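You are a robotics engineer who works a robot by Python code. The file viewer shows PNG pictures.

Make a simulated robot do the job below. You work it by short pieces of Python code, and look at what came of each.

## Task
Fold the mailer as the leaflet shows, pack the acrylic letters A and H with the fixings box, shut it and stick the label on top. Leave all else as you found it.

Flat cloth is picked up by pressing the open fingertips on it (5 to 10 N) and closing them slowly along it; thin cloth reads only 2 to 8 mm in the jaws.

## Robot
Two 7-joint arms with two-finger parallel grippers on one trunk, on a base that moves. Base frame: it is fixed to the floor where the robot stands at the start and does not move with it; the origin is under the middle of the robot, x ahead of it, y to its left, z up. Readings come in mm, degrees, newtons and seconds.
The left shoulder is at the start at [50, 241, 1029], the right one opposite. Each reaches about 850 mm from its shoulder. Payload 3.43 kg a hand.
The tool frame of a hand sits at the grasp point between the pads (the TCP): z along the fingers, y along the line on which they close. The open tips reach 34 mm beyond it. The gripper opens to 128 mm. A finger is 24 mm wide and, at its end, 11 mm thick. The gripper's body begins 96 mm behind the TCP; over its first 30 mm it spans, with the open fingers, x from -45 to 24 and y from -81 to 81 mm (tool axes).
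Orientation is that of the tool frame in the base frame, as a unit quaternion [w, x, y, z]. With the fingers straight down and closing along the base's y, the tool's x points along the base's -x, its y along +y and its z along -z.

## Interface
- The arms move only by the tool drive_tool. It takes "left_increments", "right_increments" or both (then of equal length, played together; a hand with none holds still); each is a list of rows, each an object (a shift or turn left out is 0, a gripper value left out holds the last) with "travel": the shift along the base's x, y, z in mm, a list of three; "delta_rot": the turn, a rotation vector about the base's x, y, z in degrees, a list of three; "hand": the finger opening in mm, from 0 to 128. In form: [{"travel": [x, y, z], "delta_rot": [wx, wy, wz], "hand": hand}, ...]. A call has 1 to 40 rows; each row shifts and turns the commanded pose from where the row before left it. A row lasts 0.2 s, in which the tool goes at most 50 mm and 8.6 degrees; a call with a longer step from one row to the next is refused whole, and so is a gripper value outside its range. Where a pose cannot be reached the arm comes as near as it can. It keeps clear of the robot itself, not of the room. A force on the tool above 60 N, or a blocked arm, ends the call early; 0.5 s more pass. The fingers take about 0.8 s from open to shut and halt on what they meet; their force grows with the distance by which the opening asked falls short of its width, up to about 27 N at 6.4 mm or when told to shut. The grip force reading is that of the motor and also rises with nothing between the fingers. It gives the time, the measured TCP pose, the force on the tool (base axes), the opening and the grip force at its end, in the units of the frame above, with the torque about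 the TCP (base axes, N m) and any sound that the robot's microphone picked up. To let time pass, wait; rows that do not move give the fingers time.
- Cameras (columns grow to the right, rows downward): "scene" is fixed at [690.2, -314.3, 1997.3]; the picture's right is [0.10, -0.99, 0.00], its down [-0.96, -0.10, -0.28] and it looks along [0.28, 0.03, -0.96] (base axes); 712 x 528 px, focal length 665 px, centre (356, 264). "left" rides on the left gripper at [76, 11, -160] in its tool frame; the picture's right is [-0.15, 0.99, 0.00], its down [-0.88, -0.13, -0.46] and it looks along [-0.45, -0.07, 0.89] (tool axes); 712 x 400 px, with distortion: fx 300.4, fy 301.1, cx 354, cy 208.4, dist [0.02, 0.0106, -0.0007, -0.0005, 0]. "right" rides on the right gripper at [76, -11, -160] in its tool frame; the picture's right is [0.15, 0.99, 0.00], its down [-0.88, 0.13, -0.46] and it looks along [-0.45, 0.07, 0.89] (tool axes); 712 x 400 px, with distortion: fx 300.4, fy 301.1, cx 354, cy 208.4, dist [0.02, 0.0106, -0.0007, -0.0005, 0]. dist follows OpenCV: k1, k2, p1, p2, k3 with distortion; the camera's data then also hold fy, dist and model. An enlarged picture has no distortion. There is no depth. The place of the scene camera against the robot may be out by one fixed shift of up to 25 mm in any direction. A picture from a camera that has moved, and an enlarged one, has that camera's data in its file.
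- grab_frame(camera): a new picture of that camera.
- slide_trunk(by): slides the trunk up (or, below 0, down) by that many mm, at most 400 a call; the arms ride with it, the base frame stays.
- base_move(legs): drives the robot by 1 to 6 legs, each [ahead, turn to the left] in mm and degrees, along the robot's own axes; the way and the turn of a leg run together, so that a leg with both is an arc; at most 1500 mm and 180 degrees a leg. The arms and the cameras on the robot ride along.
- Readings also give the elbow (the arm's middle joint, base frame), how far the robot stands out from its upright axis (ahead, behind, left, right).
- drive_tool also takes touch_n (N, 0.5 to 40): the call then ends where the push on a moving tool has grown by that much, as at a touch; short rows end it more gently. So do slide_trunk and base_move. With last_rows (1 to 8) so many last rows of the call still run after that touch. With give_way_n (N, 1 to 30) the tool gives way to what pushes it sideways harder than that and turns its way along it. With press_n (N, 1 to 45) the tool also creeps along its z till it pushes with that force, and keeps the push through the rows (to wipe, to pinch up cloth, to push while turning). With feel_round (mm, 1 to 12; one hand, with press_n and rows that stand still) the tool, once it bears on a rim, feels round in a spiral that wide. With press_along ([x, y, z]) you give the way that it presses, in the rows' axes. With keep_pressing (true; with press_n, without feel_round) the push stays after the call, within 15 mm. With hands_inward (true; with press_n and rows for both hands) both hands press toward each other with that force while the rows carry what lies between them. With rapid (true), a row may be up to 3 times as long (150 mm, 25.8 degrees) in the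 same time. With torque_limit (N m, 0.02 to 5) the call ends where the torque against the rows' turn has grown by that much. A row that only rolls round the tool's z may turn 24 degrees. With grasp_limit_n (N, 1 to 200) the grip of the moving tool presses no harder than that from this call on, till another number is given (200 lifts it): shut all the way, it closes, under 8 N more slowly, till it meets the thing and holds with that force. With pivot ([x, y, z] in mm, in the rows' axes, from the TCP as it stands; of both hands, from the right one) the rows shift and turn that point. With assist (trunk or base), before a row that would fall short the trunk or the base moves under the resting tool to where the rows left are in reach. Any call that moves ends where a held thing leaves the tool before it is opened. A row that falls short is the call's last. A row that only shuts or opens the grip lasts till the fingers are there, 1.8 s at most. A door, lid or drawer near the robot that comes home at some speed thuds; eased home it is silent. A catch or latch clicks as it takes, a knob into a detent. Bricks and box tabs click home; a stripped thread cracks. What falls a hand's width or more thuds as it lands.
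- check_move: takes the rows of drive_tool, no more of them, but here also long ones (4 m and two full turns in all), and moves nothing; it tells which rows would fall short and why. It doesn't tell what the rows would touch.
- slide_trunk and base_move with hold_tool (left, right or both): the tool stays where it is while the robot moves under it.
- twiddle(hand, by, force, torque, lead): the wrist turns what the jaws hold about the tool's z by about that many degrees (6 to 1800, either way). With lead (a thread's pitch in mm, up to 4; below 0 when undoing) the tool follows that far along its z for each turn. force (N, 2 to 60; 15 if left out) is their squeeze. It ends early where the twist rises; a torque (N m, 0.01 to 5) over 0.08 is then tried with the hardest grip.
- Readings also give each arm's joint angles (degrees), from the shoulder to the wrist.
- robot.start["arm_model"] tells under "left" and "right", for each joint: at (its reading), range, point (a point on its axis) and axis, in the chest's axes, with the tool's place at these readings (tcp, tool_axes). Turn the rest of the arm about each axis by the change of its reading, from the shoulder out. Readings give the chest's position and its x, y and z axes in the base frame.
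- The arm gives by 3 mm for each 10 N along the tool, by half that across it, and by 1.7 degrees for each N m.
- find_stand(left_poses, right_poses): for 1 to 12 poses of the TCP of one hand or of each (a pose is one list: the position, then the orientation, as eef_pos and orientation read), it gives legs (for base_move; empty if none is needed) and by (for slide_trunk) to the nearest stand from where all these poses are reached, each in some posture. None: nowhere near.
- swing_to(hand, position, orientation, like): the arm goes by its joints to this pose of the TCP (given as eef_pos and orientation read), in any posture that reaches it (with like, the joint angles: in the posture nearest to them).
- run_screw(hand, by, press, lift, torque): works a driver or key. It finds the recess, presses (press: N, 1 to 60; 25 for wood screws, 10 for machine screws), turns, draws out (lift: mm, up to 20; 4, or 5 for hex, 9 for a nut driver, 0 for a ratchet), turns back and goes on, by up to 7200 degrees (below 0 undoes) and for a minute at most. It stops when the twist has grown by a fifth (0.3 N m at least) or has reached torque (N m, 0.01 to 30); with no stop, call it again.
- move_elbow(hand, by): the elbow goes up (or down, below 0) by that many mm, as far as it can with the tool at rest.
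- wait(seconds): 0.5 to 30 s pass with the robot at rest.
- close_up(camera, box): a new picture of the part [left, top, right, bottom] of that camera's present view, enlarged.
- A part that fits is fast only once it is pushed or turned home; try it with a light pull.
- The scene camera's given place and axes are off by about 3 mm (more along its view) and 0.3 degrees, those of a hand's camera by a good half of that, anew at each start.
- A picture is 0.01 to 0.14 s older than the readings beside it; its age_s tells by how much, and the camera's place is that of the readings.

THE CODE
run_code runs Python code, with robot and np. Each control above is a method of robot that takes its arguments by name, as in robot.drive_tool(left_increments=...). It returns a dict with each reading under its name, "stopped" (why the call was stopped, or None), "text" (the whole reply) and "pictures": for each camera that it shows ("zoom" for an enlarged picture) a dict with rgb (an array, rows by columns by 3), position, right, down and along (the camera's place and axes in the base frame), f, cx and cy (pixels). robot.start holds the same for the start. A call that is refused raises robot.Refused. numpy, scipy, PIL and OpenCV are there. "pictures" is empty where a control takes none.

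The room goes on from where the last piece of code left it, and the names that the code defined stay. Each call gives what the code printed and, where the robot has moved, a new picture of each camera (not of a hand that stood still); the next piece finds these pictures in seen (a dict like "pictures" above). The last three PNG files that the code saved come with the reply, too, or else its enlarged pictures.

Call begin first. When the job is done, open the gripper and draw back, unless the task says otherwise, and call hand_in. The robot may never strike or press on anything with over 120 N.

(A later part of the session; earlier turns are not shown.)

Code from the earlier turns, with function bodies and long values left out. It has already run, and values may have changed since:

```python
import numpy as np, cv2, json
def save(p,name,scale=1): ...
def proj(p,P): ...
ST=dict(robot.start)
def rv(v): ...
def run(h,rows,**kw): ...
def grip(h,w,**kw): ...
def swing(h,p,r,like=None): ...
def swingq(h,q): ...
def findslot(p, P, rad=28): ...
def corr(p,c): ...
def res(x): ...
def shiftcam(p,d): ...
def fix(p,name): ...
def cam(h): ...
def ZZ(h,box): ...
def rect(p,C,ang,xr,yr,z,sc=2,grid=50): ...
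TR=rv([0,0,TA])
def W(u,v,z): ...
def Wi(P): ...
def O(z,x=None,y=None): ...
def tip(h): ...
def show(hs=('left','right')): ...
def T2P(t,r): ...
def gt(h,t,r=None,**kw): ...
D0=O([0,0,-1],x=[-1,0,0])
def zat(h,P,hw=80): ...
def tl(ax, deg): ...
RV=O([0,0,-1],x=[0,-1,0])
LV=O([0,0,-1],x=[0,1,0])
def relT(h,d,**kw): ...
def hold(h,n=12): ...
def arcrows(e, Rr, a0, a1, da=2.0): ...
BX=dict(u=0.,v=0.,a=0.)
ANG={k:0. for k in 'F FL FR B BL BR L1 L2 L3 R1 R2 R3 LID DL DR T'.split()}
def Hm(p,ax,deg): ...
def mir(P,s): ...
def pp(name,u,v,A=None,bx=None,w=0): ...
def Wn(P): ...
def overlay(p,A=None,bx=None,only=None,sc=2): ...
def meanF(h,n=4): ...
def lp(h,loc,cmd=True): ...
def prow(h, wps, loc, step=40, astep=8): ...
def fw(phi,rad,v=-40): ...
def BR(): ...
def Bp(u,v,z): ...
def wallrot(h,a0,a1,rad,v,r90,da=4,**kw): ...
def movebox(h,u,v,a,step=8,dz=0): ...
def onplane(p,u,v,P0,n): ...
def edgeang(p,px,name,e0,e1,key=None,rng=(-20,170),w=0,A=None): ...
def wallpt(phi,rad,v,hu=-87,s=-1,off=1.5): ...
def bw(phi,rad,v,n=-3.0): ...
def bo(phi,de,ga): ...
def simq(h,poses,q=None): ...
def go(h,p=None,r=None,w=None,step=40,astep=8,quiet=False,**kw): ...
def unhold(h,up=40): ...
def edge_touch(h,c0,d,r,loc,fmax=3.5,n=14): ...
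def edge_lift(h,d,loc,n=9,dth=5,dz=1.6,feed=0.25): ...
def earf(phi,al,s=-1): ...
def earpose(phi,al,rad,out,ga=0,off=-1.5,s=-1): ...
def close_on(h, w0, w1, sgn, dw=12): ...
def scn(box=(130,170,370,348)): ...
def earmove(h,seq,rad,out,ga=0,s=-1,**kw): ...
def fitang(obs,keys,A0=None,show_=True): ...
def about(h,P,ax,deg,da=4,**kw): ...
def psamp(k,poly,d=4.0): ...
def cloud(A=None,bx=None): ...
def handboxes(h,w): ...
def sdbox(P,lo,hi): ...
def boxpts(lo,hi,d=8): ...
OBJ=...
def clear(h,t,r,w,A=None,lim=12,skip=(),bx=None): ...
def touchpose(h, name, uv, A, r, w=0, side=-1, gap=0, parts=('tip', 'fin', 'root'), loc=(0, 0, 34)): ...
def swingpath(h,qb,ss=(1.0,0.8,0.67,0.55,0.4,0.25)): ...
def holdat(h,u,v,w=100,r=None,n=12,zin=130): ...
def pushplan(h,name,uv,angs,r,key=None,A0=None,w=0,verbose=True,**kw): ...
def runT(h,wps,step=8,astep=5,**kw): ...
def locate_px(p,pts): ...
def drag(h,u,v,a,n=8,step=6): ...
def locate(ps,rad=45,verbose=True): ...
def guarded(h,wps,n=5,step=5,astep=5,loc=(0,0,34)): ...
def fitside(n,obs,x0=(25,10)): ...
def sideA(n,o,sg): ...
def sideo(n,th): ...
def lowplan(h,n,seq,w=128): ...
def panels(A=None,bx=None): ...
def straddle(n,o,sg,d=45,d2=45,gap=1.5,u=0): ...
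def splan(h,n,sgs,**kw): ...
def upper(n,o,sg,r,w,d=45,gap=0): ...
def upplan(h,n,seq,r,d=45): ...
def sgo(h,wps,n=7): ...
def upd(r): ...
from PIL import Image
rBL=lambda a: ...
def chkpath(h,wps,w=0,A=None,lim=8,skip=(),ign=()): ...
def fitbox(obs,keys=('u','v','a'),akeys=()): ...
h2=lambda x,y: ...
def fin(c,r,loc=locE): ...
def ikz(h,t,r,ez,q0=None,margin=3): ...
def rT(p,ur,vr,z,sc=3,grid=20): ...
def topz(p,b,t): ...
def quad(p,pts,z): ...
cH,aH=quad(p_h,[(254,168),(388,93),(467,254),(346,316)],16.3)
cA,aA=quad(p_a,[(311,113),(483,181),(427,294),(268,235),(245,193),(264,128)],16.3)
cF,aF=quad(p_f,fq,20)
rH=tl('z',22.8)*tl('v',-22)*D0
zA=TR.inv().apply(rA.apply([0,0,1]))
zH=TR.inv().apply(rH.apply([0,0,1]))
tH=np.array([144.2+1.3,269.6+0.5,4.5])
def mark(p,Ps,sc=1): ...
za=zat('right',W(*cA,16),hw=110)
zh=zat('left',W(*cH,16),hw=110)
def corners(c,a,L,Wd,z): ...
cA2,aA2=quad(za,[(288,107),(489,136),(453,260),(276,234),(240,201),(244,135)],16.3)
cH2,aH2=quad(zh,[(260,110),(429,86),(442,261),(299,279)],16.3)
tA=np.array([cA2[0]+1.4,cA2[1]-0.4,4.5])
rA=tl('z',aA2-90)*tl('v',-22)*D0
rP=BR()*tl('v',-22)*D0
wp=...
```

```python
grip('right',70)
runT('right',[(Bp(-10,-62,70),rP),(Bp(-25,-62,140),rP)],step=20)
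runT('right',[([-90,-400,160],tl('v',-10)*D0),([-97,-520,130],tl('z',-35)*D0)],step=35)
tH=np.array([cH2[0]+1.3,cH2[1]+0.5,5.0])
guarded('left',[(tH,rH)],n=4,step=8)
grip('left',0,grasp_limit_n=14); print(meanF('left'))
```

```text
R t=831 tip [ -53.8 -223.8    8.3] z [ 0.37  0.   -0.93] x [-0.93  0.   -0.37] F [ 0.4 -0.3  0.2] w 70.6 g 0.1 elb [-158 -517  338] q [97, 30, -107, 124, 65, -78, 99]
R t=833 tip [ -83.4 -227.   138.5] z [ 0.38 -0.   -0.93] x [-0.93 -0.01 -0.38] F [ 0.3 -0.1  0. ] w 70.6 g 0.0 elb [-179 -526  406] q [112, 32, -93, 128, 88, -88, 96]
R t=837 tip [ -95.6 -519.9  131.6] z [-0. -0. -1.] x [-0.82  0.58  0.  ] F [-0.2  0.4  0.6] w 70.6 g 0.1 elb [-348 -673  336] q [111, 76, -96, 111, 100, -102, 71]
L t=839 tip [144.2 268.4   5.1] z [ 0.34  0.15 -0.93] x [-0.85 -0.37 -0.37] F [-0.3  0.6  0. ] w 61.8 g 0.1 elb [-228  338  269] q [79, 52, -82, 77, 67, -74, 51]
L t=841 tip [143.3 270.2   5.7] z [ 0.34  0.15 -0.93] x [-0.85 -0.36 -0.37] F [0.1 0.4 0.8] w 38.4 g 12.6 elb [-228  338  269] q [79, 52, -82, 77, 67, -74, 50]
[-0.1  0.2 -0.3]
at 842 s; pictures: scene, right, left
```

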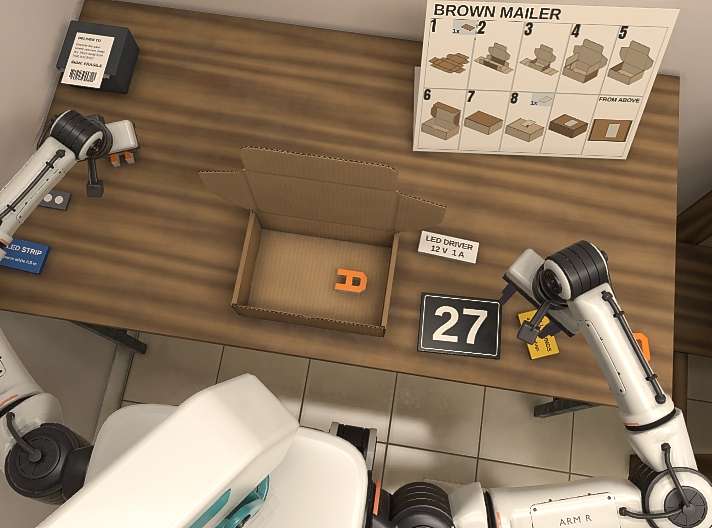

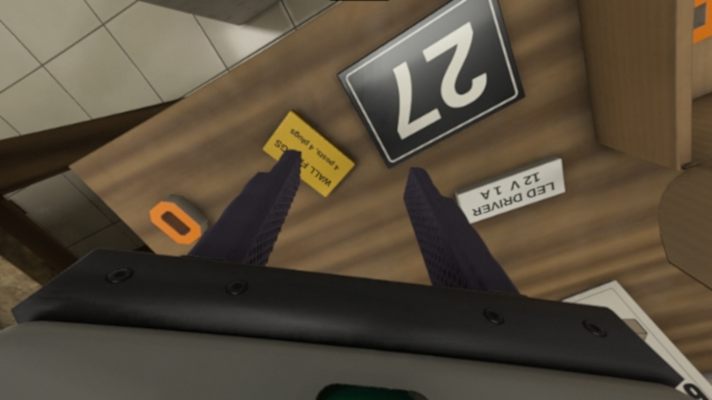

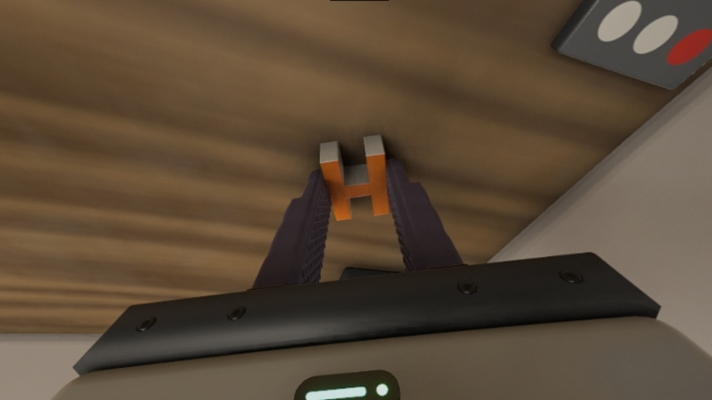

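```python
del OBJ['H']
wp=[(tH+[-15,-8,60],rH),([30,170,135],rP),(Bp(-20,215,135),rP),(Bp(-20,58,135),rP),(Bp(6,58,60),rP),(Bp(6,58,16),rP)]
chkpath('left',wp,w=40)
runT('left',wp[:1],step=15); print(ST['left_gripper_width'])
runT('left',wp[1:4],step=25)
guarded('left',wp[4:],n=4,step=10)
relT('left',[0,0,-14],step=1.5,touch_n=2.0); print(meanF('left'))
```

```text
[128. 262.  65.] [ 85  55 -80  83  69 -81  52] err 0.0 elb [-238.  346.  291.] {}
[ 30. 170. 135.] [ 90  64 -75 112  79 -89  47] err 0.0 elb [-279.  375.  312.] {}
[-79.  52. 135.] [ 94  53 -75 135  82 -98  80] err 0.0 elb [-232.  342.  324.] {}
[ -79. -105.  135.] [  96   20  -80  120   80 -102   99] err 0.0 elb [-136.  189.  342.] {}
[ -53. -105.   60.] [ 89  21 -88 118  68 -94  96] err 0.0 elb [-135.  195.  302.] {}
[ -53. -105.   16.] [ 85  21 -93 117  62 -91  97] err 0.0 elb [-137.  195.  278.] {}
elbow v range 189.0 375.0
L t=843 tip [129.1 262.1  65.1] z [ 0.34  0.15 -0.93] x [-0.85 -0.36 -0.37] F [0.1 0.4 0.9] w 38.4 g 12.4 elb [-237  345  299] q [87, 54, -84, 82, 71, -80, 52]
38.4
L t=848 tip [ -78.3 -103.7  136.1] z [ 0.37  0.   -0.93] x [-0.93 -0.01 -0.37] F [-0.5 -0.4  0.5] w 38.4 g 12.9 elb [-137  192  357] q [99, 20, -83, 120, 81, -98, 99]
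L t=853 tip [ -52.5 -105.2   17.9] z [ 0.37 -0.   -0.93] x [-0.93 -0.01 -0.37] F [-0.8  0.2 -0.5] w 38.4 g 12.7 elb [-134  196  295] q [87, 21, -95, 117, 64, -88, 98]
  >> stopped in row 8 (left hand): the force on the tool changed by as much as was asked; the commanded pose now lies on the row's line, as far along as the tool got
L t=855 tip [ -52.  -105.4    8.5] z [ 0.37 -0.   -0.93] x [-0.93 -0.01 -0.37] F [ 0.3 -0.2  1.4] w 38.4 g 12.1 elb [-136  192  288] q [86, 20, -96, 117, 62, -88, 99]
[-0.6 -0.4 -0.3]
at 856 s; pictures: scene, left
```

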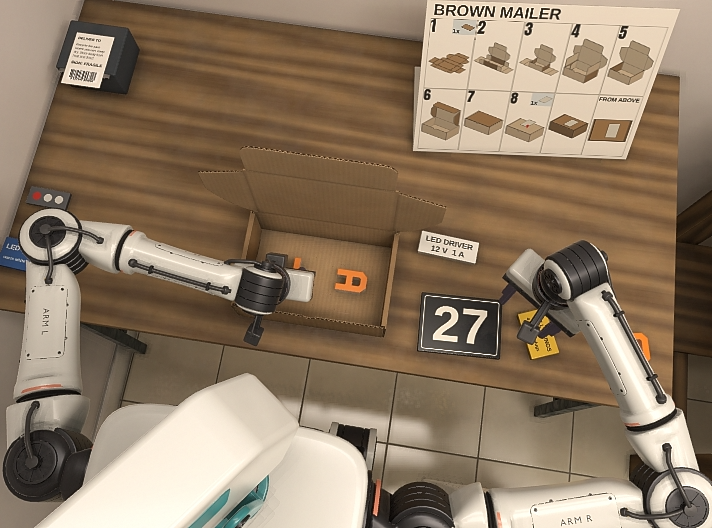

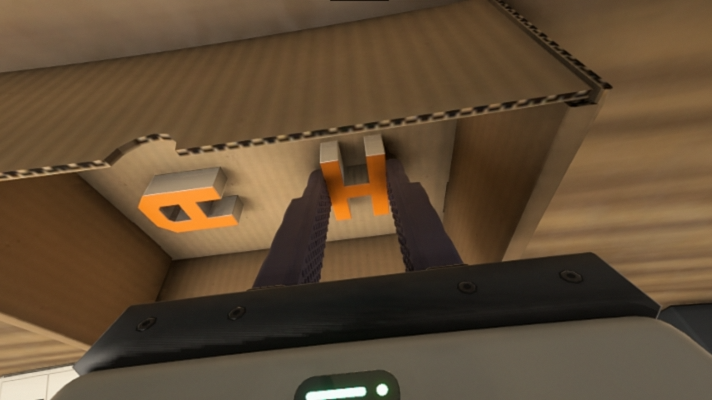

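```python
grip('left',56)
runT('left',[(Bp(-10,58,70),rP),(Bp(-25,58,140),rP),(Bp(-15,290,150),tl('v',-12)*D0)],step=25)
rF=tl('z',22.4)*RV; tF=np.array([-97.5,-573.9,5.0])
wp=[([-97,-550,130],tl('z',40)*D0,104),(tF+[0,0,70],rF,104)]
chkpath('right',wp+[(tF,rF)],w=104)
runT('right',wp,step=25,astep=8)
zf=zat('right',W(*cF,20),hw=130); save(mark(zf,corners(cF,aF,82,50,20)) if False else zf,'a.png')
Image.fromarray(mark(zf,corners(cF,aF,82,50,20))).save('a.png')
```

```text
L t=857 tip [ -51.9 -105.4    8.6] z [ 0.37  0.01 -0.93] x [-0.93 -0.01 -0.37] F [-0.8 -0.5 -0.4] w 56.4 g 0.1 elb [-134  190  289] q [86, 20, -96, 116, 63, -88, 99]
L t=860 tip [-76.3 126.8 152.2] z [ 0.21  0.   -0.98] x [-0.98  0.01 -0.21] F [-0.1  0.1 -0.4] w 56.4 g 0.0 elb [-278  373  327] q [96, 64, -74, 124, 94, -101, 60]
[ -97. -550.  130.] [ 111   79  -96  108   98 -102  -10] err 0.0 elb [-360. -679.  333.] {}
[ -98. -574.   75.] [105  83 -99 108  94 -95 -87] err 0.0 elb [-376. -683.  319.] {}
[ -98. -574.    5.] [  98   83 -105  108   89  -83  -87] err 0.0 elb [-375. -683.  310.] {}
elbow v range -683.0 -675.0
R t=865 tip [ -97.7 -574.2   75.3] z [ 0. -0. -1.] x [ 0.38 -0.92  0.  ] F [-0.6 -0.4 -0.6] w 103.4 g 0.1 elb [-371 -686  318] q [99, 83, -93, 108, 93, -95, -87]
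at 865 s; pictures: scene, right, left, a.png
```

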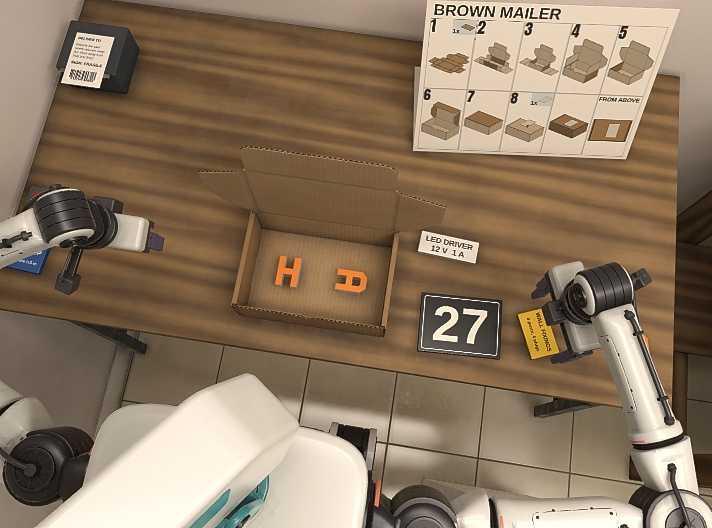

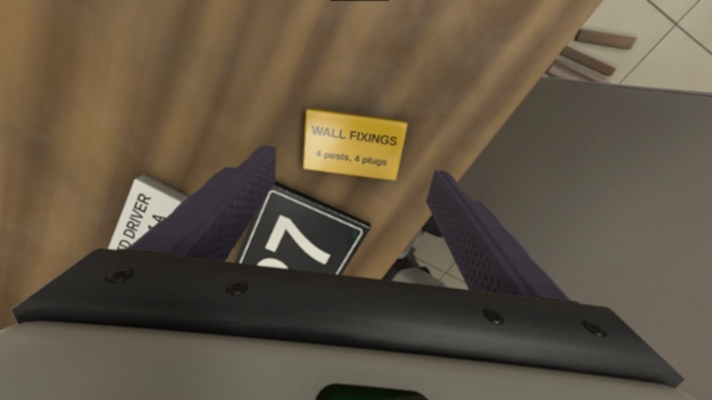

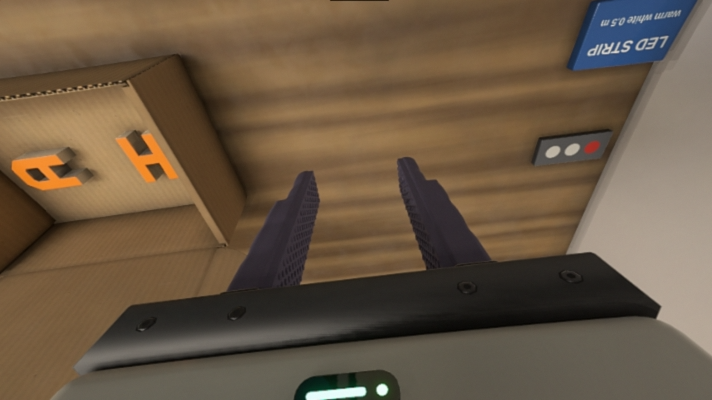

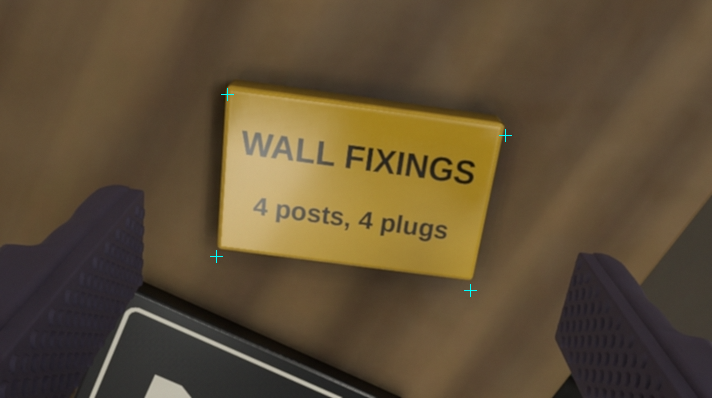

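```python
cF2,aF2=quad(zf,[(228,90),(504,128),(472,280),(218,248)],19)
tF=np.array([cF2[0],cF2[1],5.0])
guarded('right',[(tF,rF)],n=4,step=8)
grip('right',0,grasp_limit_n=14); print(meanF('right'))
rQ=BR()*RV
wp=[(tF+[0,0,70],rF),([-90,-470,140],rQ),(Bp(-15,-200,140),rQ),(Bp(-10,2,140),rQ),(Bp(0,2,80),rQ),(Bp(2,2,35),rQ)]
chkpath('right',wp+[(Bp(2,2,8),rQ,94)],w=82)
```

```text
[[-48.6, -582.1], [-123.5, -614.1], [-142.6, -569.4], [-67.5, -537.3]] 
 centre [ -95.5 -575.7] size [81.6 48.6] long axis angle 23.1
R t=868 tip [ -94.2 -577.4    4.9] z [-0. -0. -1.] x [ 0.38 -0.93  0.  ] F [0.  1.2 0.6] w 103.4 g 0.0 elb [-374 -681  310] q [91, 82, -98, 107, 88, -83, -88]
R t=869 tip [ -94.4 -577.6    5.4] z [ 0.01 -0.   -1.  ] x [ 0.38 -0.93  0.  ] F [-0.5  0.8  0. ] w 84.6 g 12.7 elb [-375 -684  312] q [91, 83, -98, 108, 88, -83, -87]
[ 0.1 -0.6  0.7]
[ -96. -576.   75.] [ 98  83 -92 108  93 -95 -88] err 0.0 elb [-375. -683.  319.] {}
[ -90. -470.  140.] [ 104   70  -88  113  101 -102  -45] err 0.0 elb [-312. -662.  344.] {}
[ -73. -363.  140.] [104  52 -88 112 103 -98 -29] err 0.0 elb [-235. -612.  362.] {}
[ -69. -161.  140.] [104  17 -89  97 104 -94 -10] err 0.0 elb [-140. -452.  385.] {}
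[ -59. -161.   80.] [ 98  17 -93  97  98 -88 -11] err 0.0 elb [-134. -452.  355.] {}
[ -57. -161.   35.] [ 94  17 -96  97  94 -84 -11] err 0.0 elb [-132. -451.  333.] {'LID/body': 8.0}
[ -57. -161.    8.] [ 92  17 -98  97  91 -82 -11] err 0.0 elb [-131. -449.  319.] {'LID/body': 6.5}
elbow v range -683.0 -449.0
at 870 s; pictures: scene, right
```

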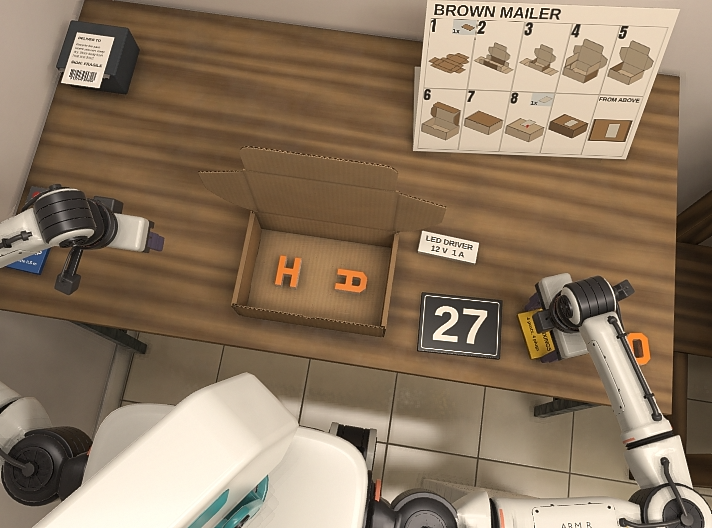

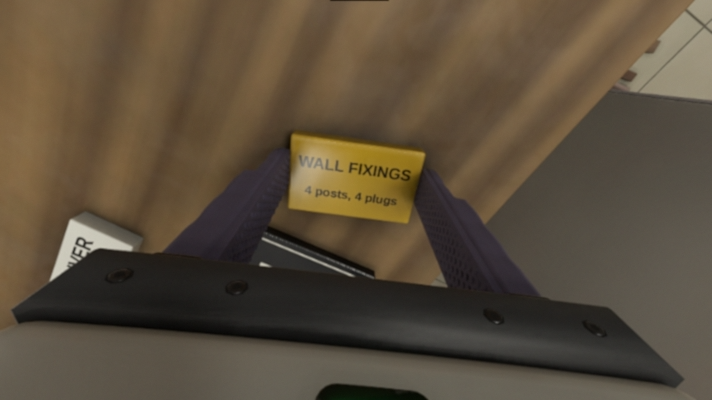

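```python
wp=[(tF+[0,0,70],rF),([-90,-470,140],rQ),(Bp(-15,-200,140),rQ),(Bp(-10,0.5,140),rQ),(Bp(0,0.5,80),rQ),(Bp(2,0.5,38),rQ)]
runT('right',wp[:1],step=15); print(ST['right_gripper_width'])
runT('right',wp[1:4],step=25)
guarded('right',wp[4:],n=4,step=10)
p=cam('right'); save(p,'a.png')
guarded('right',[(Bp(2,0.5,15),rQ)],n=3,step=4)
relT('right',[0,0,-12],step=1.5,touch_n=2.0); print(meanF('right'))
```

```text
R t=872 tip [ -95.1 -576.8   75.8] z [ 0.01 -0.   -1.  ] x [ 0.38 -0.93  0.  ] F [-0.5 -0.6 -0.1] w 84.5 g 12.3 elb [-377 -683  311] q [98, 83, -91, 108, 93, -96, -87]
84.5
R t=876 tip [ -67.2 -161.3  141.1] z [ 0.  0. -1.] x [-0. -1. -0.] F [ 0.1 -0.8 -0.5] w 84.5 g 12.6 elb [-143 -452  383] q [104, 18, -88, 96, 104, -95, -10]
R t=880 tip [ -55.8 -162.3   39. ] z [ 0.  0. -1.] x [-0. -1. -0.] F [-1.2  0.1 -1. ] w 84.5 g 12.1 elb [-134 -456  331] q [95, 18, -95, 97, 94, -86, -11]
R t=882 tip [ -55.8 -162.6   15.8] z [ 0.  0. -1.] x [-0. -1. -0.] F [-0.3 -0.1 -2. ] w 84.5 g 12.1 elb [-134 -453  320] q [93, 18, -97, 97, 92, -84, -11]
  >> stopped in row 6 (right hand): the force on the tool changed by as much as was asked; the commanded pose now lies on the row's line, as far along as the tool got
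R t=884 tip [ -56.1 -161.8    9.7] z [ 0.  0. -1.] x [-0. -1. -0.] F [-0.5 -0.5 -0.3] w 84.5 g 13.0 elb [-133 -448  315] q [92, 17, -97, 97, 91, -83, -10]
[-0.4  0.1  0.3]
at 885 s; pictures: scene, right, a.png
```

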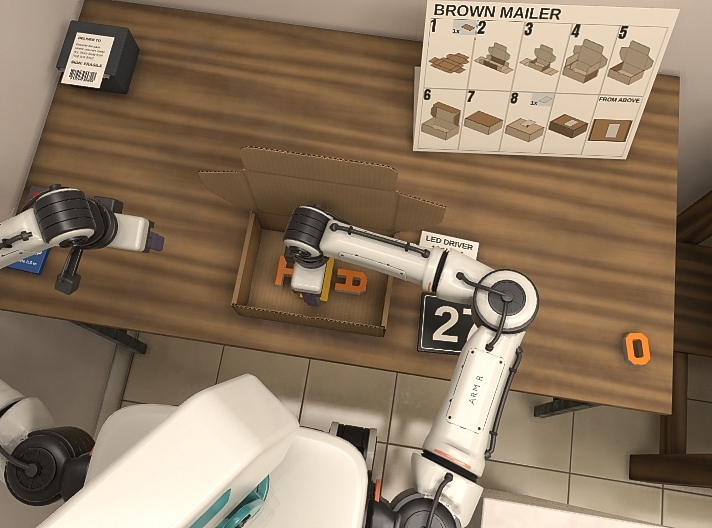

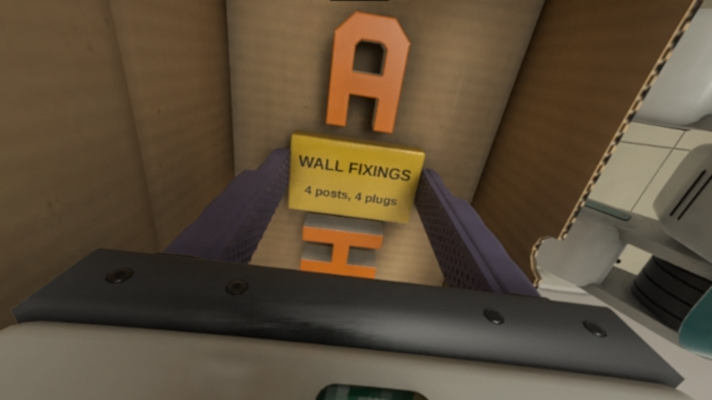

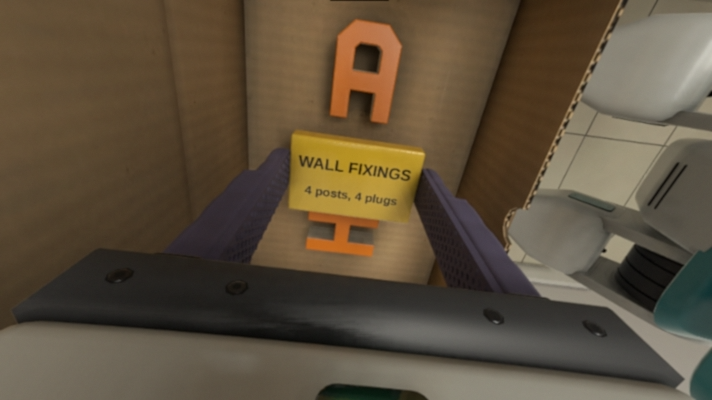

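```python
grip('right',100,grasp_limit_n=200)
runT('right',[(Bp(0,0.5,70),rQ),(Bp(-12,0.5,140),rQ)],step=15)
runT('right',[([-90,-420,170],tl('z',45)*D0)],step=30)
run('left',[dict(hand=0)],grasp_limit_n=200)
a=ZZ('scene',[415,85,560,165]); b=ZZ('scene',[505,20,665,165]); c=scn((190,135,460,345))
Image.fromarray(np.hstack([a['rgb'],b['rgb']])).save('a.png'); save(c,'c.png')
print(a['rgb'].shape)
```

```text
R t=885 tip [ -55.5 -163.6    9.6] z [ 0.  0. -1.] x [-0. -1. -0.] F [ 0.4 -0.8 -0.1] w 100.6 g 0.0 elb [-133 -453  312] q [92, 17, -97, 97, 91, -83, -11]
R t=888 tip [ -70.7 -163.8  139.6] z [ 0.  0. -1.] x [-0. -1. -0.] F [ 1.1 -0.3 -0.7] w 100.6 g 0.1 elb [-141 -457  377] q [103, 18, -87, 97, 103, -95, -10]
R t=890 tip [ -91.6 -421.6  169.1] z [-0.01  0.   -1.  ] x [-0.71 -0.71  0.  ] F [ 0.4  0.  -0.2] w 100.6 g 0.1 elb [-283 -642  360] q [109, 62, -87, 112, 107, -105, 8]
(528, 712, 3)
at 891 s; pictures: scene, right, left, a.png, c.png
```

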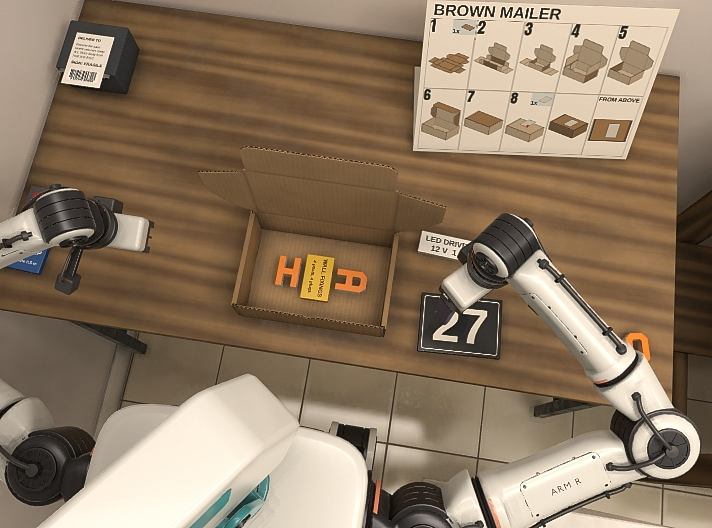

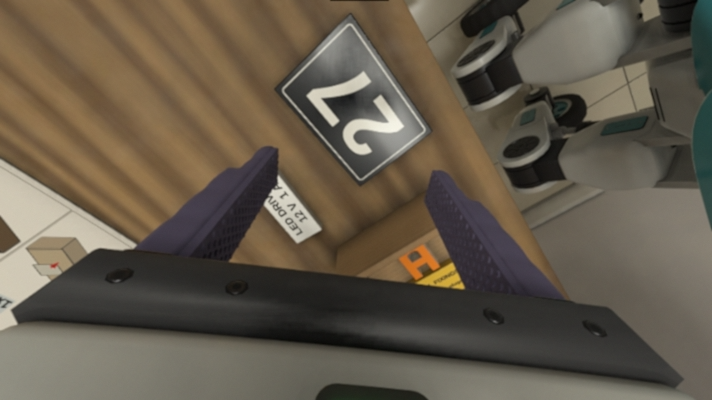

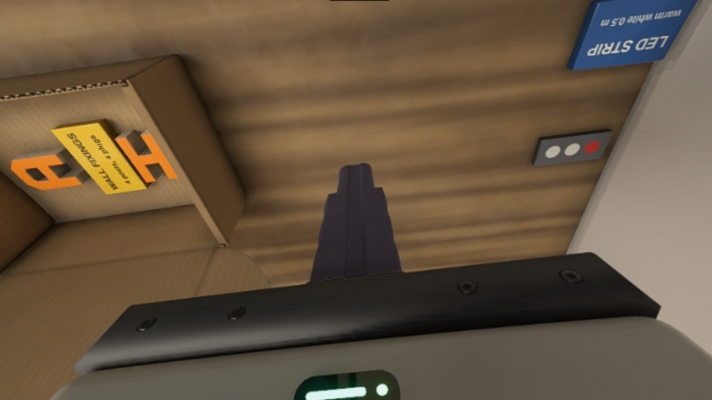

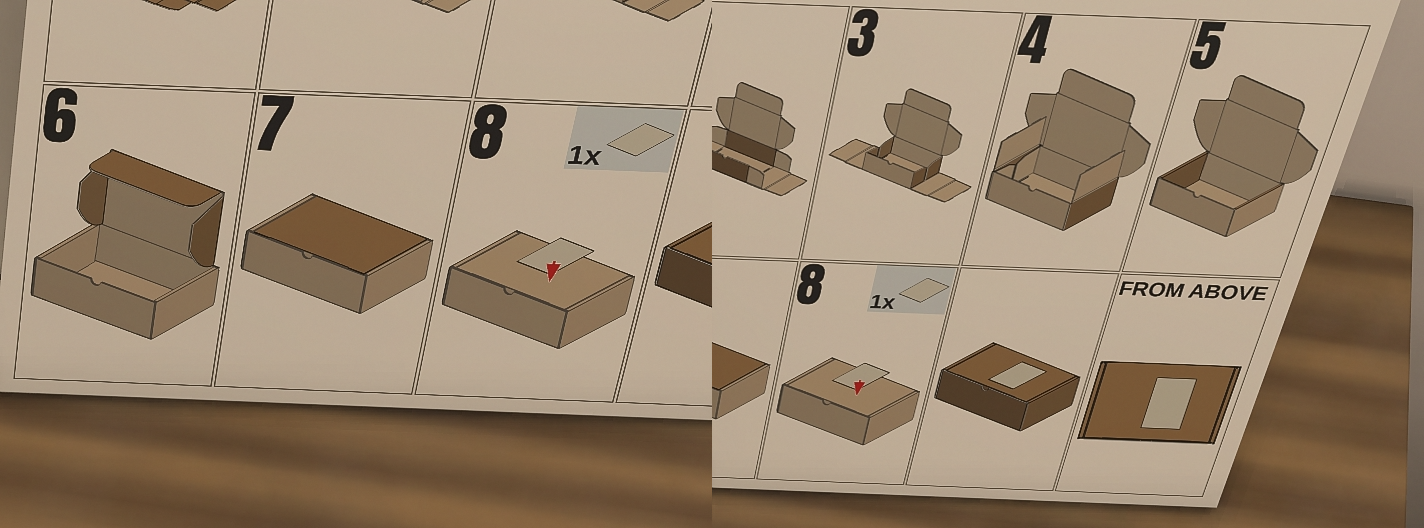

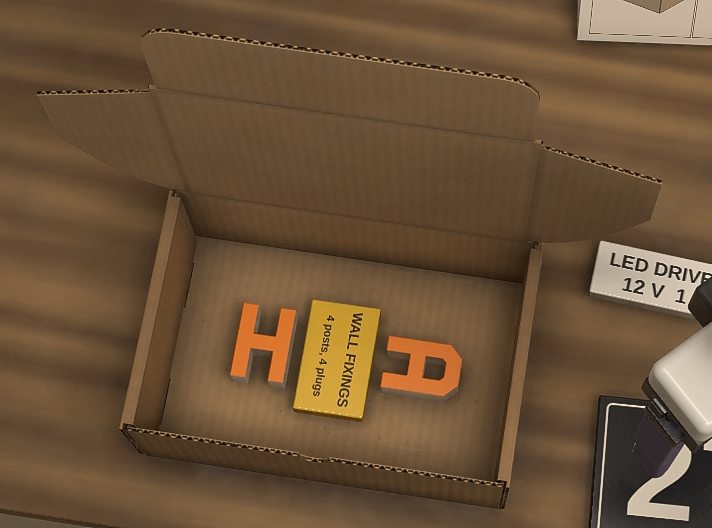

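```python
OBJ['items']=np.vstack([boxpts(Bp(-42,-25,0),Bp(46,29,18)),boxpts(Bp(-16,-90,0),Bp(26,-33,20)),boxpts(Bp(-24,37,0),Bp(34,78,20))])
def tuckpose(T,v,rad=25,yaw=0,A=None):
    A={**(A or {}),'T':T}; AA={**ANG,**A}
    t=pp('T',344+rad,v,A,w=-1.5); tot=AA['B']-90+AA['LID']+T
    return t,BR()*tl('v',-tot)*tl('u',yaw)*RV
for v,yaw in ((-30,0),(-30,20),(30,25),(-80,0)):
    print('v',v,'yaw',yaw)
    t0,r0=tuckpose(0,v,yaw=yaw); z0=TR.inv().apply(r0.apply([0,0,1]))
    wp=[([-60,-330,330],tl('u',yaw)*RV),(tuckpose(0,v,95,yaw)[0],r0),(t0,r0)]+[tuckpose(T,v,yaw=yaw) for T in (30,60,80,100)]
    chkpath('right',wp,w=3,skip=('T',))
```

```text
v -30 yaw 0
[ -60. -330.  330.] [ 132   35  -95   84  123 -112  -36] err 0.0 elb [-235. -541.  478.] {}
[  43. -193.  350.] [ 133  -11 -144   23  161 -112  -64] err 4.7 elb [-200. -306.  496.] {}
[  40. -193.  280.] [ 136   -6 -144   47  161  -96  -60] err 0.0 elb [-209. -335.  514.] {}
[  27. -193.  277.] [ 163    1 -144   95  148  -51  -42] err 0.0 elb [-327. -369.  595.] {}
[  17. -193.  268.] [ 167    3 -135  126   81  -43   29] err 0.1 elb [-350. -381.  603.] {}
[  14. -193.  260.] [ 160   -8 -134  137   51  -68   65] err 0.0 elb [-314. -322.  585.] {}
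[  14. -193.  252.] [ 139  -20 -141  135   40 -104   79] err 0.0 elb [-235. -260.  511.] {}
elbow v range -633.0 -259.0
v -30 yaw 20
[ -60. -330.  330.] [ 115   47  -73   87  123 -110  -35] err 0.0 elb [-232. -591.  405.] {}
[  43. -193.  350.] [ 117   12  -78   43  116 -110  -45] err 0.0 elb [-161. -421.  447.] {}
[  40. -193.  280.] [ 110   20  -79   61  115 -101  -40] err 0.0 elb [-154. -463.  408.] {}
[  27. -193.  277.] [111  37 -78 103  95 -81 -24] err 0.0 elb [-192. -547.  399.] {}
[  17. -193.  268.] [106  45 -82 134  56 -73  -4] err 0.0 elb [-211. -583.  371.] {}
[  14. -193.  260.] [ 97  43 -91 141  21 -78   3] err 19.3 elb [-196. -575.  333.] {}
[  14. -193.  252.] [  82   43 -107  141  -30  -82    8] err 8.9 elb [-197. -575.  267.] {}
elbow v range -638.0 -421.0
v 30 yaw 25
[ -60. -330.  330.] [ 113   50  -72   88  125 -107  -36] err 0.0 elb [-240. -603.  394.] {}
[  43. -133.  350.] [ 116    7  -77   42  119 -104  -42] err 0.0 elb [-157. -396.  444.] {}
[  40. -133.  280.] [109  15 -79  59 117 -95 -37] err 0.0 elb [-146. -438.  405.] {}
[  27. -133.  277.] [111  31 -80 101  95 -74 -21] err 0.0 elb [-176. -519.  405.] {}
[  17. -133.  268.] [107  37 -86 130  53 -69   0] err 0.0 elb [-186. -547.  383.] {}
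[  14. -133.  260.] [ 99  36 -95 140  16 -77   9] err 0.0 elb [-173. -542.  342.] {}
[  13. -133.  252.] [  89   33 -109  138  -24  -83   10] err 0.0 elb [-164. -532.  292.] {}
elbow v range -639.0 -396.0
v -80 yaw 0
[ -60. -330.  330.] [ 132   35  -95   84  123 -112  -36] err 0.0 elb [-235. -541.  478.] {}
[  43. -243.  350.] [ 133   -1 -130   31  145 -112  -63] err 0.5 elb [-197. -355.  504.] {}
[  40. -243.  280.] [ 134    6 -130   54  145  -97  -57] err 0.0 elb [-202. -396.  510.] {}
[  27. -243.  277.] [ 156   17 -134  100  127  -59  -33] err 0.0 elb [-300. -456.  573.] {}
[  17. -243.  268.] [ 166   14 -138  132   74  -46   26] err 0.1 elb [-346. -442.  595.] {}
[  14. -243.  260.] [ 155    4 -137  141   45  -73   59] err 10.0 elb [-287. -388.  578.] {}
[  14. -243.  252.] [ 131   -4 -144  141   24 -112   70] err 2.4 elb [-190. -345.  494.] {}
elbow v range -633.0 -320.0
at 891 s; pictures: none, as the robot has not moved
```

```python
vT,yT=45,27
t0,r0=tuckpose(0,vT,yaw=yT); z0=TR.inv().apply(r0.apply([0,0,1]))
wp=[([-70,-370,300],tl('u',yT)*RV,40),([-40,-230,360],tl('u',yT)*RV),(t0-z0*88,r0)]
chkpath('right',wp+[(t0,r0)],w=40)
chkpath('right',[(t0,r0)]+[tuckpose(T,vT,yaw=yT) for T in (30,60,80,100)],w=3,skip=('T','LID','DR'))
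runT('right',wp,step=30,astep=8)
p=cam('right'); Image.fromarray(overlay(p)).save('a.png')
```

```text
[ -70. -370.  300.] [ 110   59  -73   93  126 -105  -42] err 0.0 elb [-273. -635.  370.] {}
[ -40. -230.  360.] [ 117   35  -74   80  125 -101  -30] err 0.0 elb [-200. -540.  429.] {}
[  44. -158.  358.] [ 117   12  -78   44  121 -104  -43] err 0.0 elb [-160. -421.  445.] {}
[  40. -118.  280.] [109  14 -80  60 119 -92 -37] err 0.0 elb [-146. -435.  406.] {}
elbow v range -645.0 -421.0
[  40. -118.  280.] [107  14 -75  60 115 -94 -36] err 0.0 elb [-142. -433.  396.] {}
[  27. -118.  277.] [108  29 -77 100  93 -74 -21] err 0.0 elb [-168. -511.  393.] {}
[  17. -118.  268.] [104  35 -83 129  52 -70  -1] err 0.0 elb [-177. -540.  370.] {}
[  14. -118.  260.] [ 95  34 -92 139  15 -76   6] err 0.0 elb [-168. -536.  328.] {}
[  13. -118.  252.] [  86   33 -106  137  -24  -80    8] err 0.0 elb [-164. -530.  278.] {}
elbow v range -634.0 -433.0
R t=895 tip [  41.2 -158.9  358.1] z [-0.05  0.45 -0.89] x [-0.02 -0.89 -0.45] F [-0.5  0.8  1.1] w 40.0 g 0.1 elb [-164 -425  446] q [117, 12, -78, 45, 121, -104, -43]
at 895 s; pictures: scene, right, a.png
```

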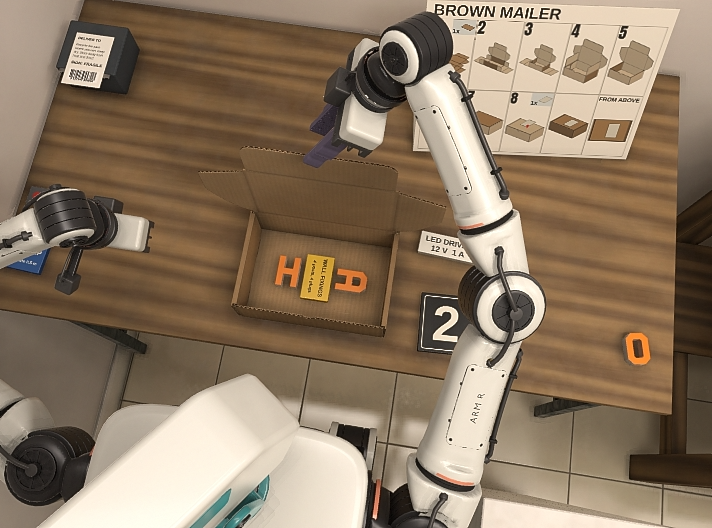

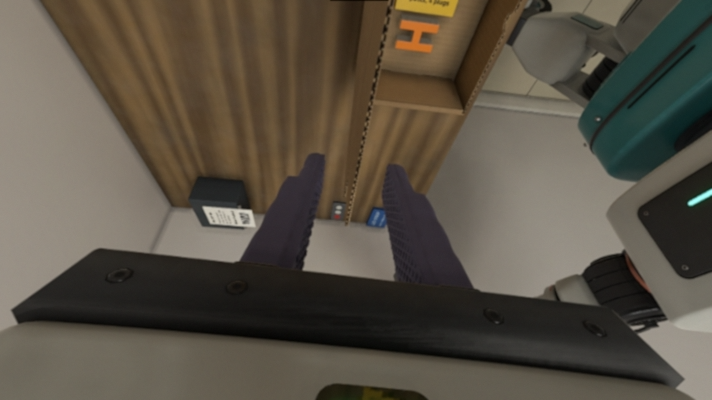

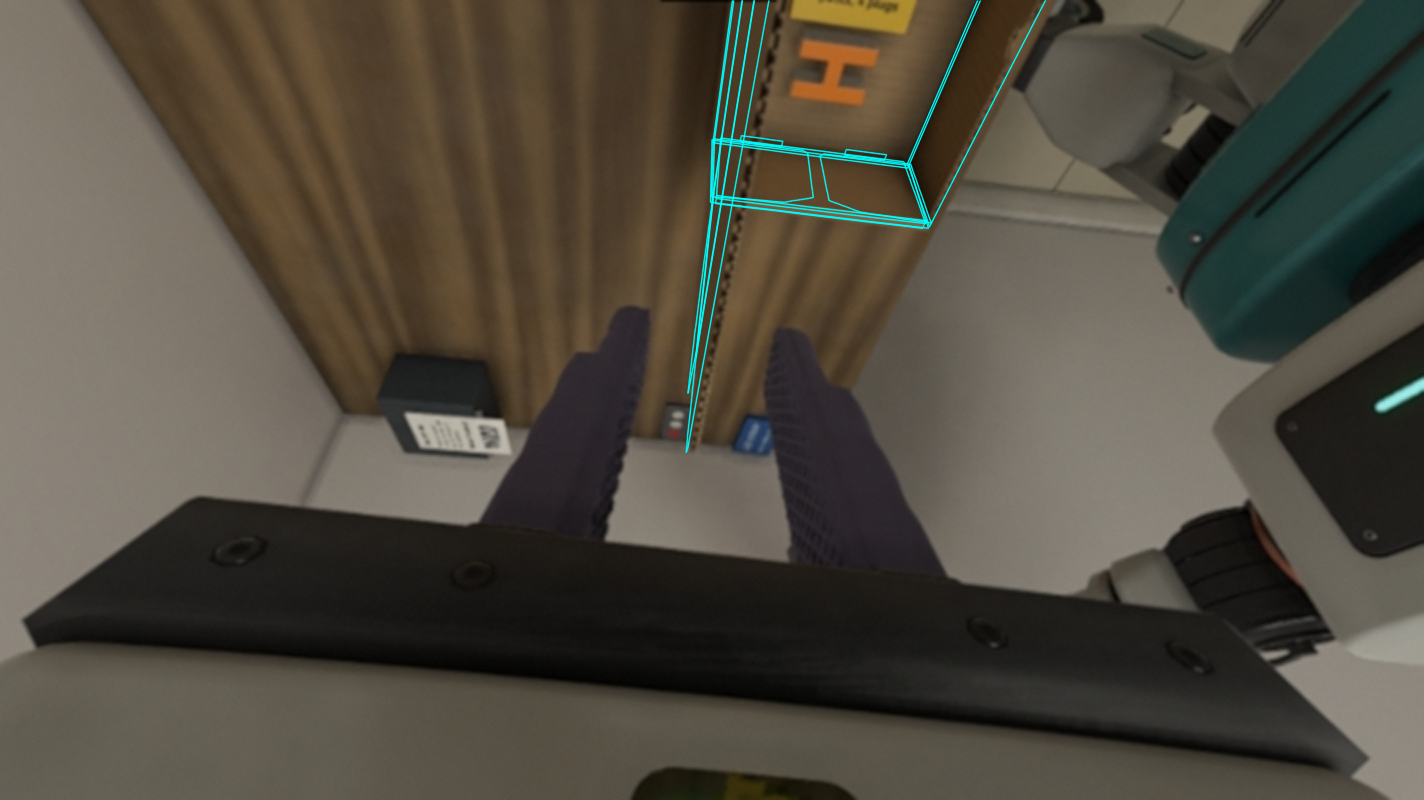

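```python
ANG['LID']=-2.0
t0,r0=tuckpose(0,vT,yaw=yT)
guarded('right',[(t0,r0)],n=4,step=10)
grip('right',0); print(meanF('right'))
def tq(h): return TR.inv().apply(ST[h+'_torque']).round(2).tolist()
for Ts in ((8,16,24),(32,40,50)):
    guarded('right',[tuckpose(T,vT,yaw=yT) for T in Ts],n=8); print(meanF('right'),tq('right'))
s=scn((140,135,460,372)); Image.fromarray(overlay(s,{'T':50})).save('c.png')
```

```text
R t=899 tip [  37.5 -119.9  279.1] z [-0.04  0.45 -0.89] x [-0.02 -0.89 -0.45] F [ 0.2  0.2 -0.3] w 40.0 g 0.0 elb [-147 -443  405] q [109, 15, -80, 62, 118, -92, -36]
R t=900 tip [  37.7 -119.9  279.1] z [-0.04  0.45 -0.89] x [-0.02 -0.89 -0.45] F [0.1 0.  0.1] w 2.2 g 26.7 elb [-147 -443  405] q [109, 15, -80, 62, 118, -92, -36]
[ 0.1 -1.7  0.1]
R t=902 tip [  26.4 -118.8  276.7] z [ 0.32  0.45 -0.83] x [ 0.17 -0.89 -0.42] F [-1.6 -0.5  0. ] w 2.1 g 27.2 elb [-174 -506  411] q [112, 28, -82, 94, 102, -73, -25]
[-0.5 -0.3  0. ] [-0.06, 0.25, -0.06]
R t=905 tip [  17.3 -118.7  271.5] z [ 0.65  0.46 -0.61] x [ 0.34 -0.89 -0.31] F [0.4 0.7 0.1] w 2.2 g 27.4 elb [-192 -542  412] q [114, 35, -88, 121, 70, -62, -5]
[ 0.6  0.6 -0.6] [0.03, 0.3, 0.01]
at 906 s; pictures: scene, right, c.png
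```

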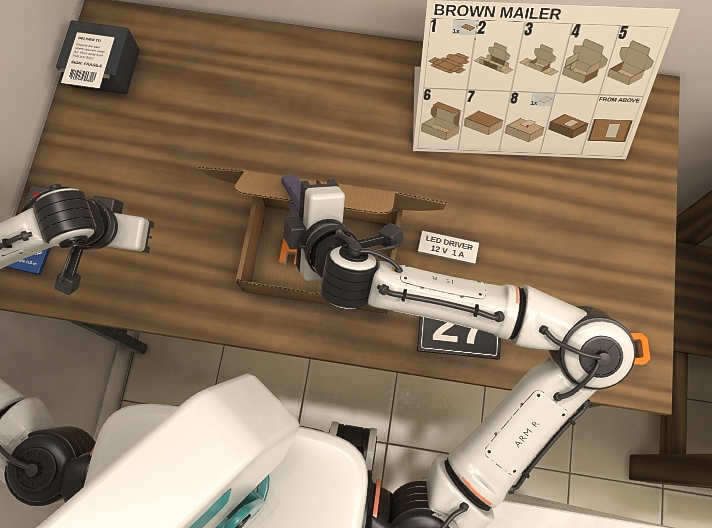

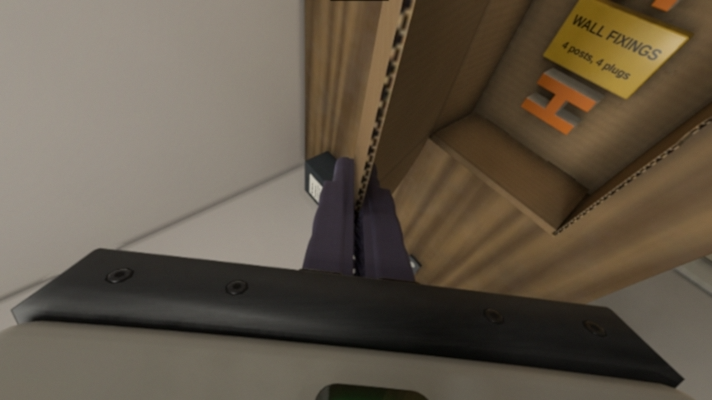

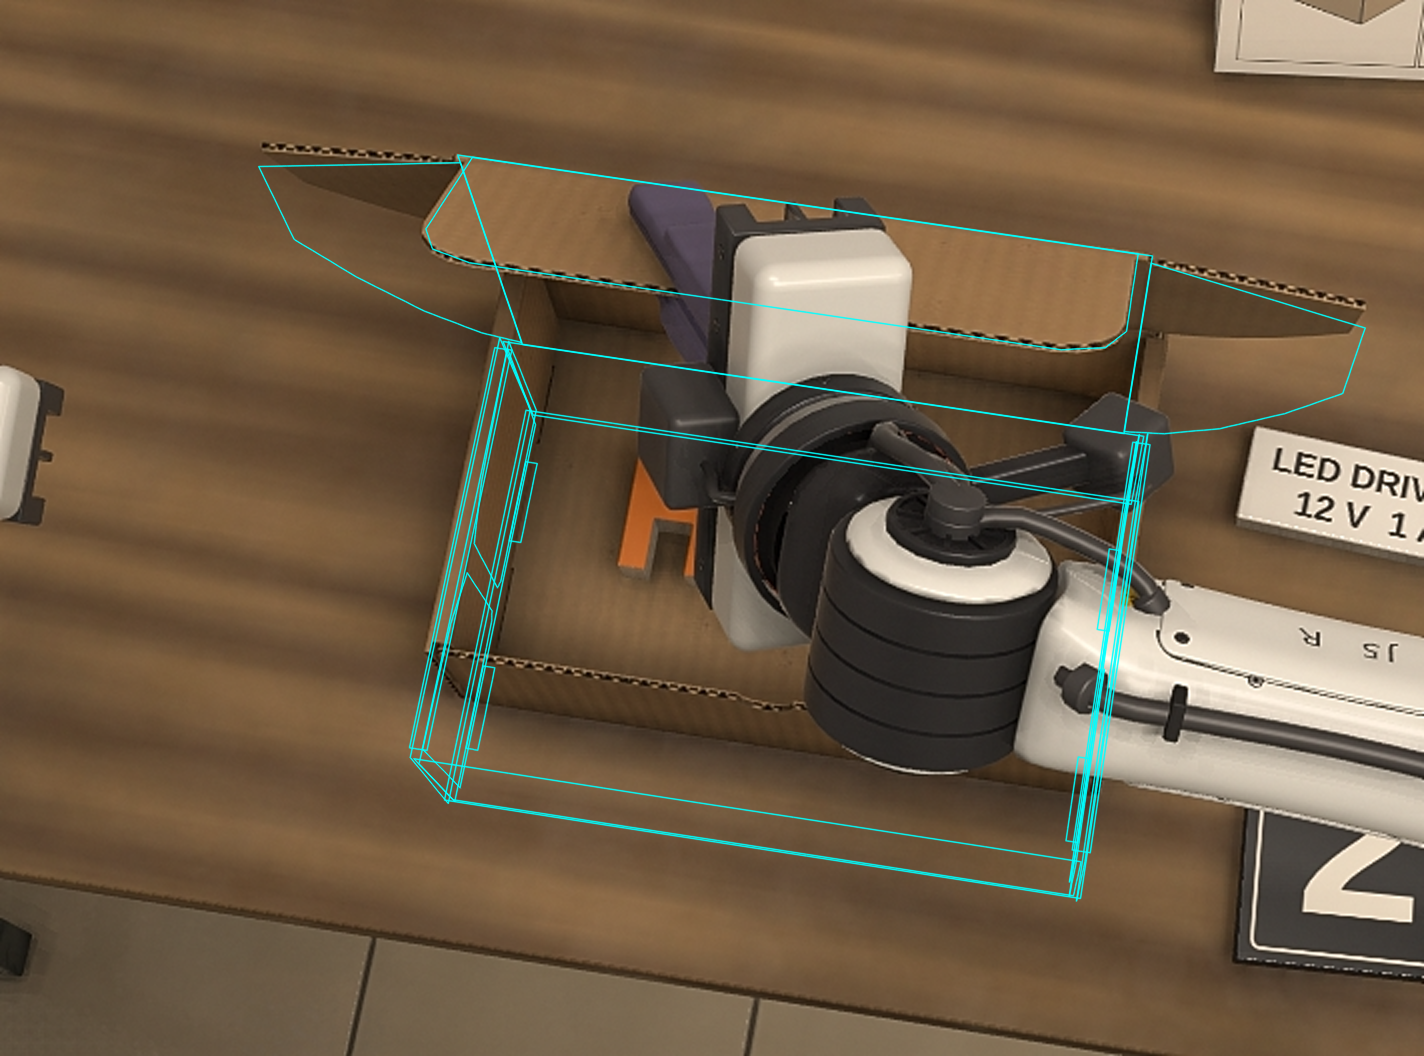

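```python
obs=[(s,h2(428,648),'L1',-88,222),(s,h2(462,697),'base',-88,134),(s,h2(1166,336),'R1',88,-222),(s,h2(263,146),'DL',310,202),(s,h2(1364,303),'DR',310,-202)]
ANG['T']=40
f=fitbox(obs,akeys=('LID',)); BX.update({k:f[k] for k in 'uva'}); ANG['LID']=f['LID']; ANG['T']=50-2-f['LID']
OBJ['items']=np.vstack([boxpts(Bp(-42,-25,0),Bp(46,29,18)),boxpts(Bp(-16,-90,0),Bp(26,-33,20)),boxpts(Bp(-24,37,0),Bp(34,78,20))])
rHd=BR()*tl('u',-22)*LV
zH_=TR.inv().apply(rHd.apply([0,0,1])); tHd=Bp(-88.5,72,25)
wp=[(Bp(-85,230,140),rHd,36),(tHd-zH_*95,rHd)]
chkpath('left',wp+[(tHd,rHd)],w=36)
runT('left',wp,step=25,astep=8)
p=cam('left'); Image.fromarray(overlay(p)).save('a.png')
```

```text
{'u': -15.22, 'v': -162.07, 'a': -0.04, 'LID': 12.43} [ 1.2  0.1  0.1  1.4 -2.7 -1.7  0.9 -1.3  0.4  1.5]
[-100.   68.  140.] [ 86  67 -68 118 111 -89 -36] err 0.0 elb [-292.  382.  301.] {}
[-104.  -54.  113.] [ 86  47 -73 120 101 -82 -17] err 0.0 elb [-208.  319.  293.] {}
[-104.  -90.   25.] [ 77  42 -81 119  87 -74 -14] err 0.0 elb [-194.  297.  252.] {}
elbow v range 297.0 390.0
L t=910 tip [-103.4  -56.5  114.3] z [ 0.01 -0.38 -0.93] x [ 0.    0.93 -0.38] F [ 0.4 -0.2 -0.3] w 36.3 g 0.1 elb [-208  317  295] q [85, 47, -72, 121, 100, -82, -16]
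at 910 s; pictures: scene, left, a.png
```

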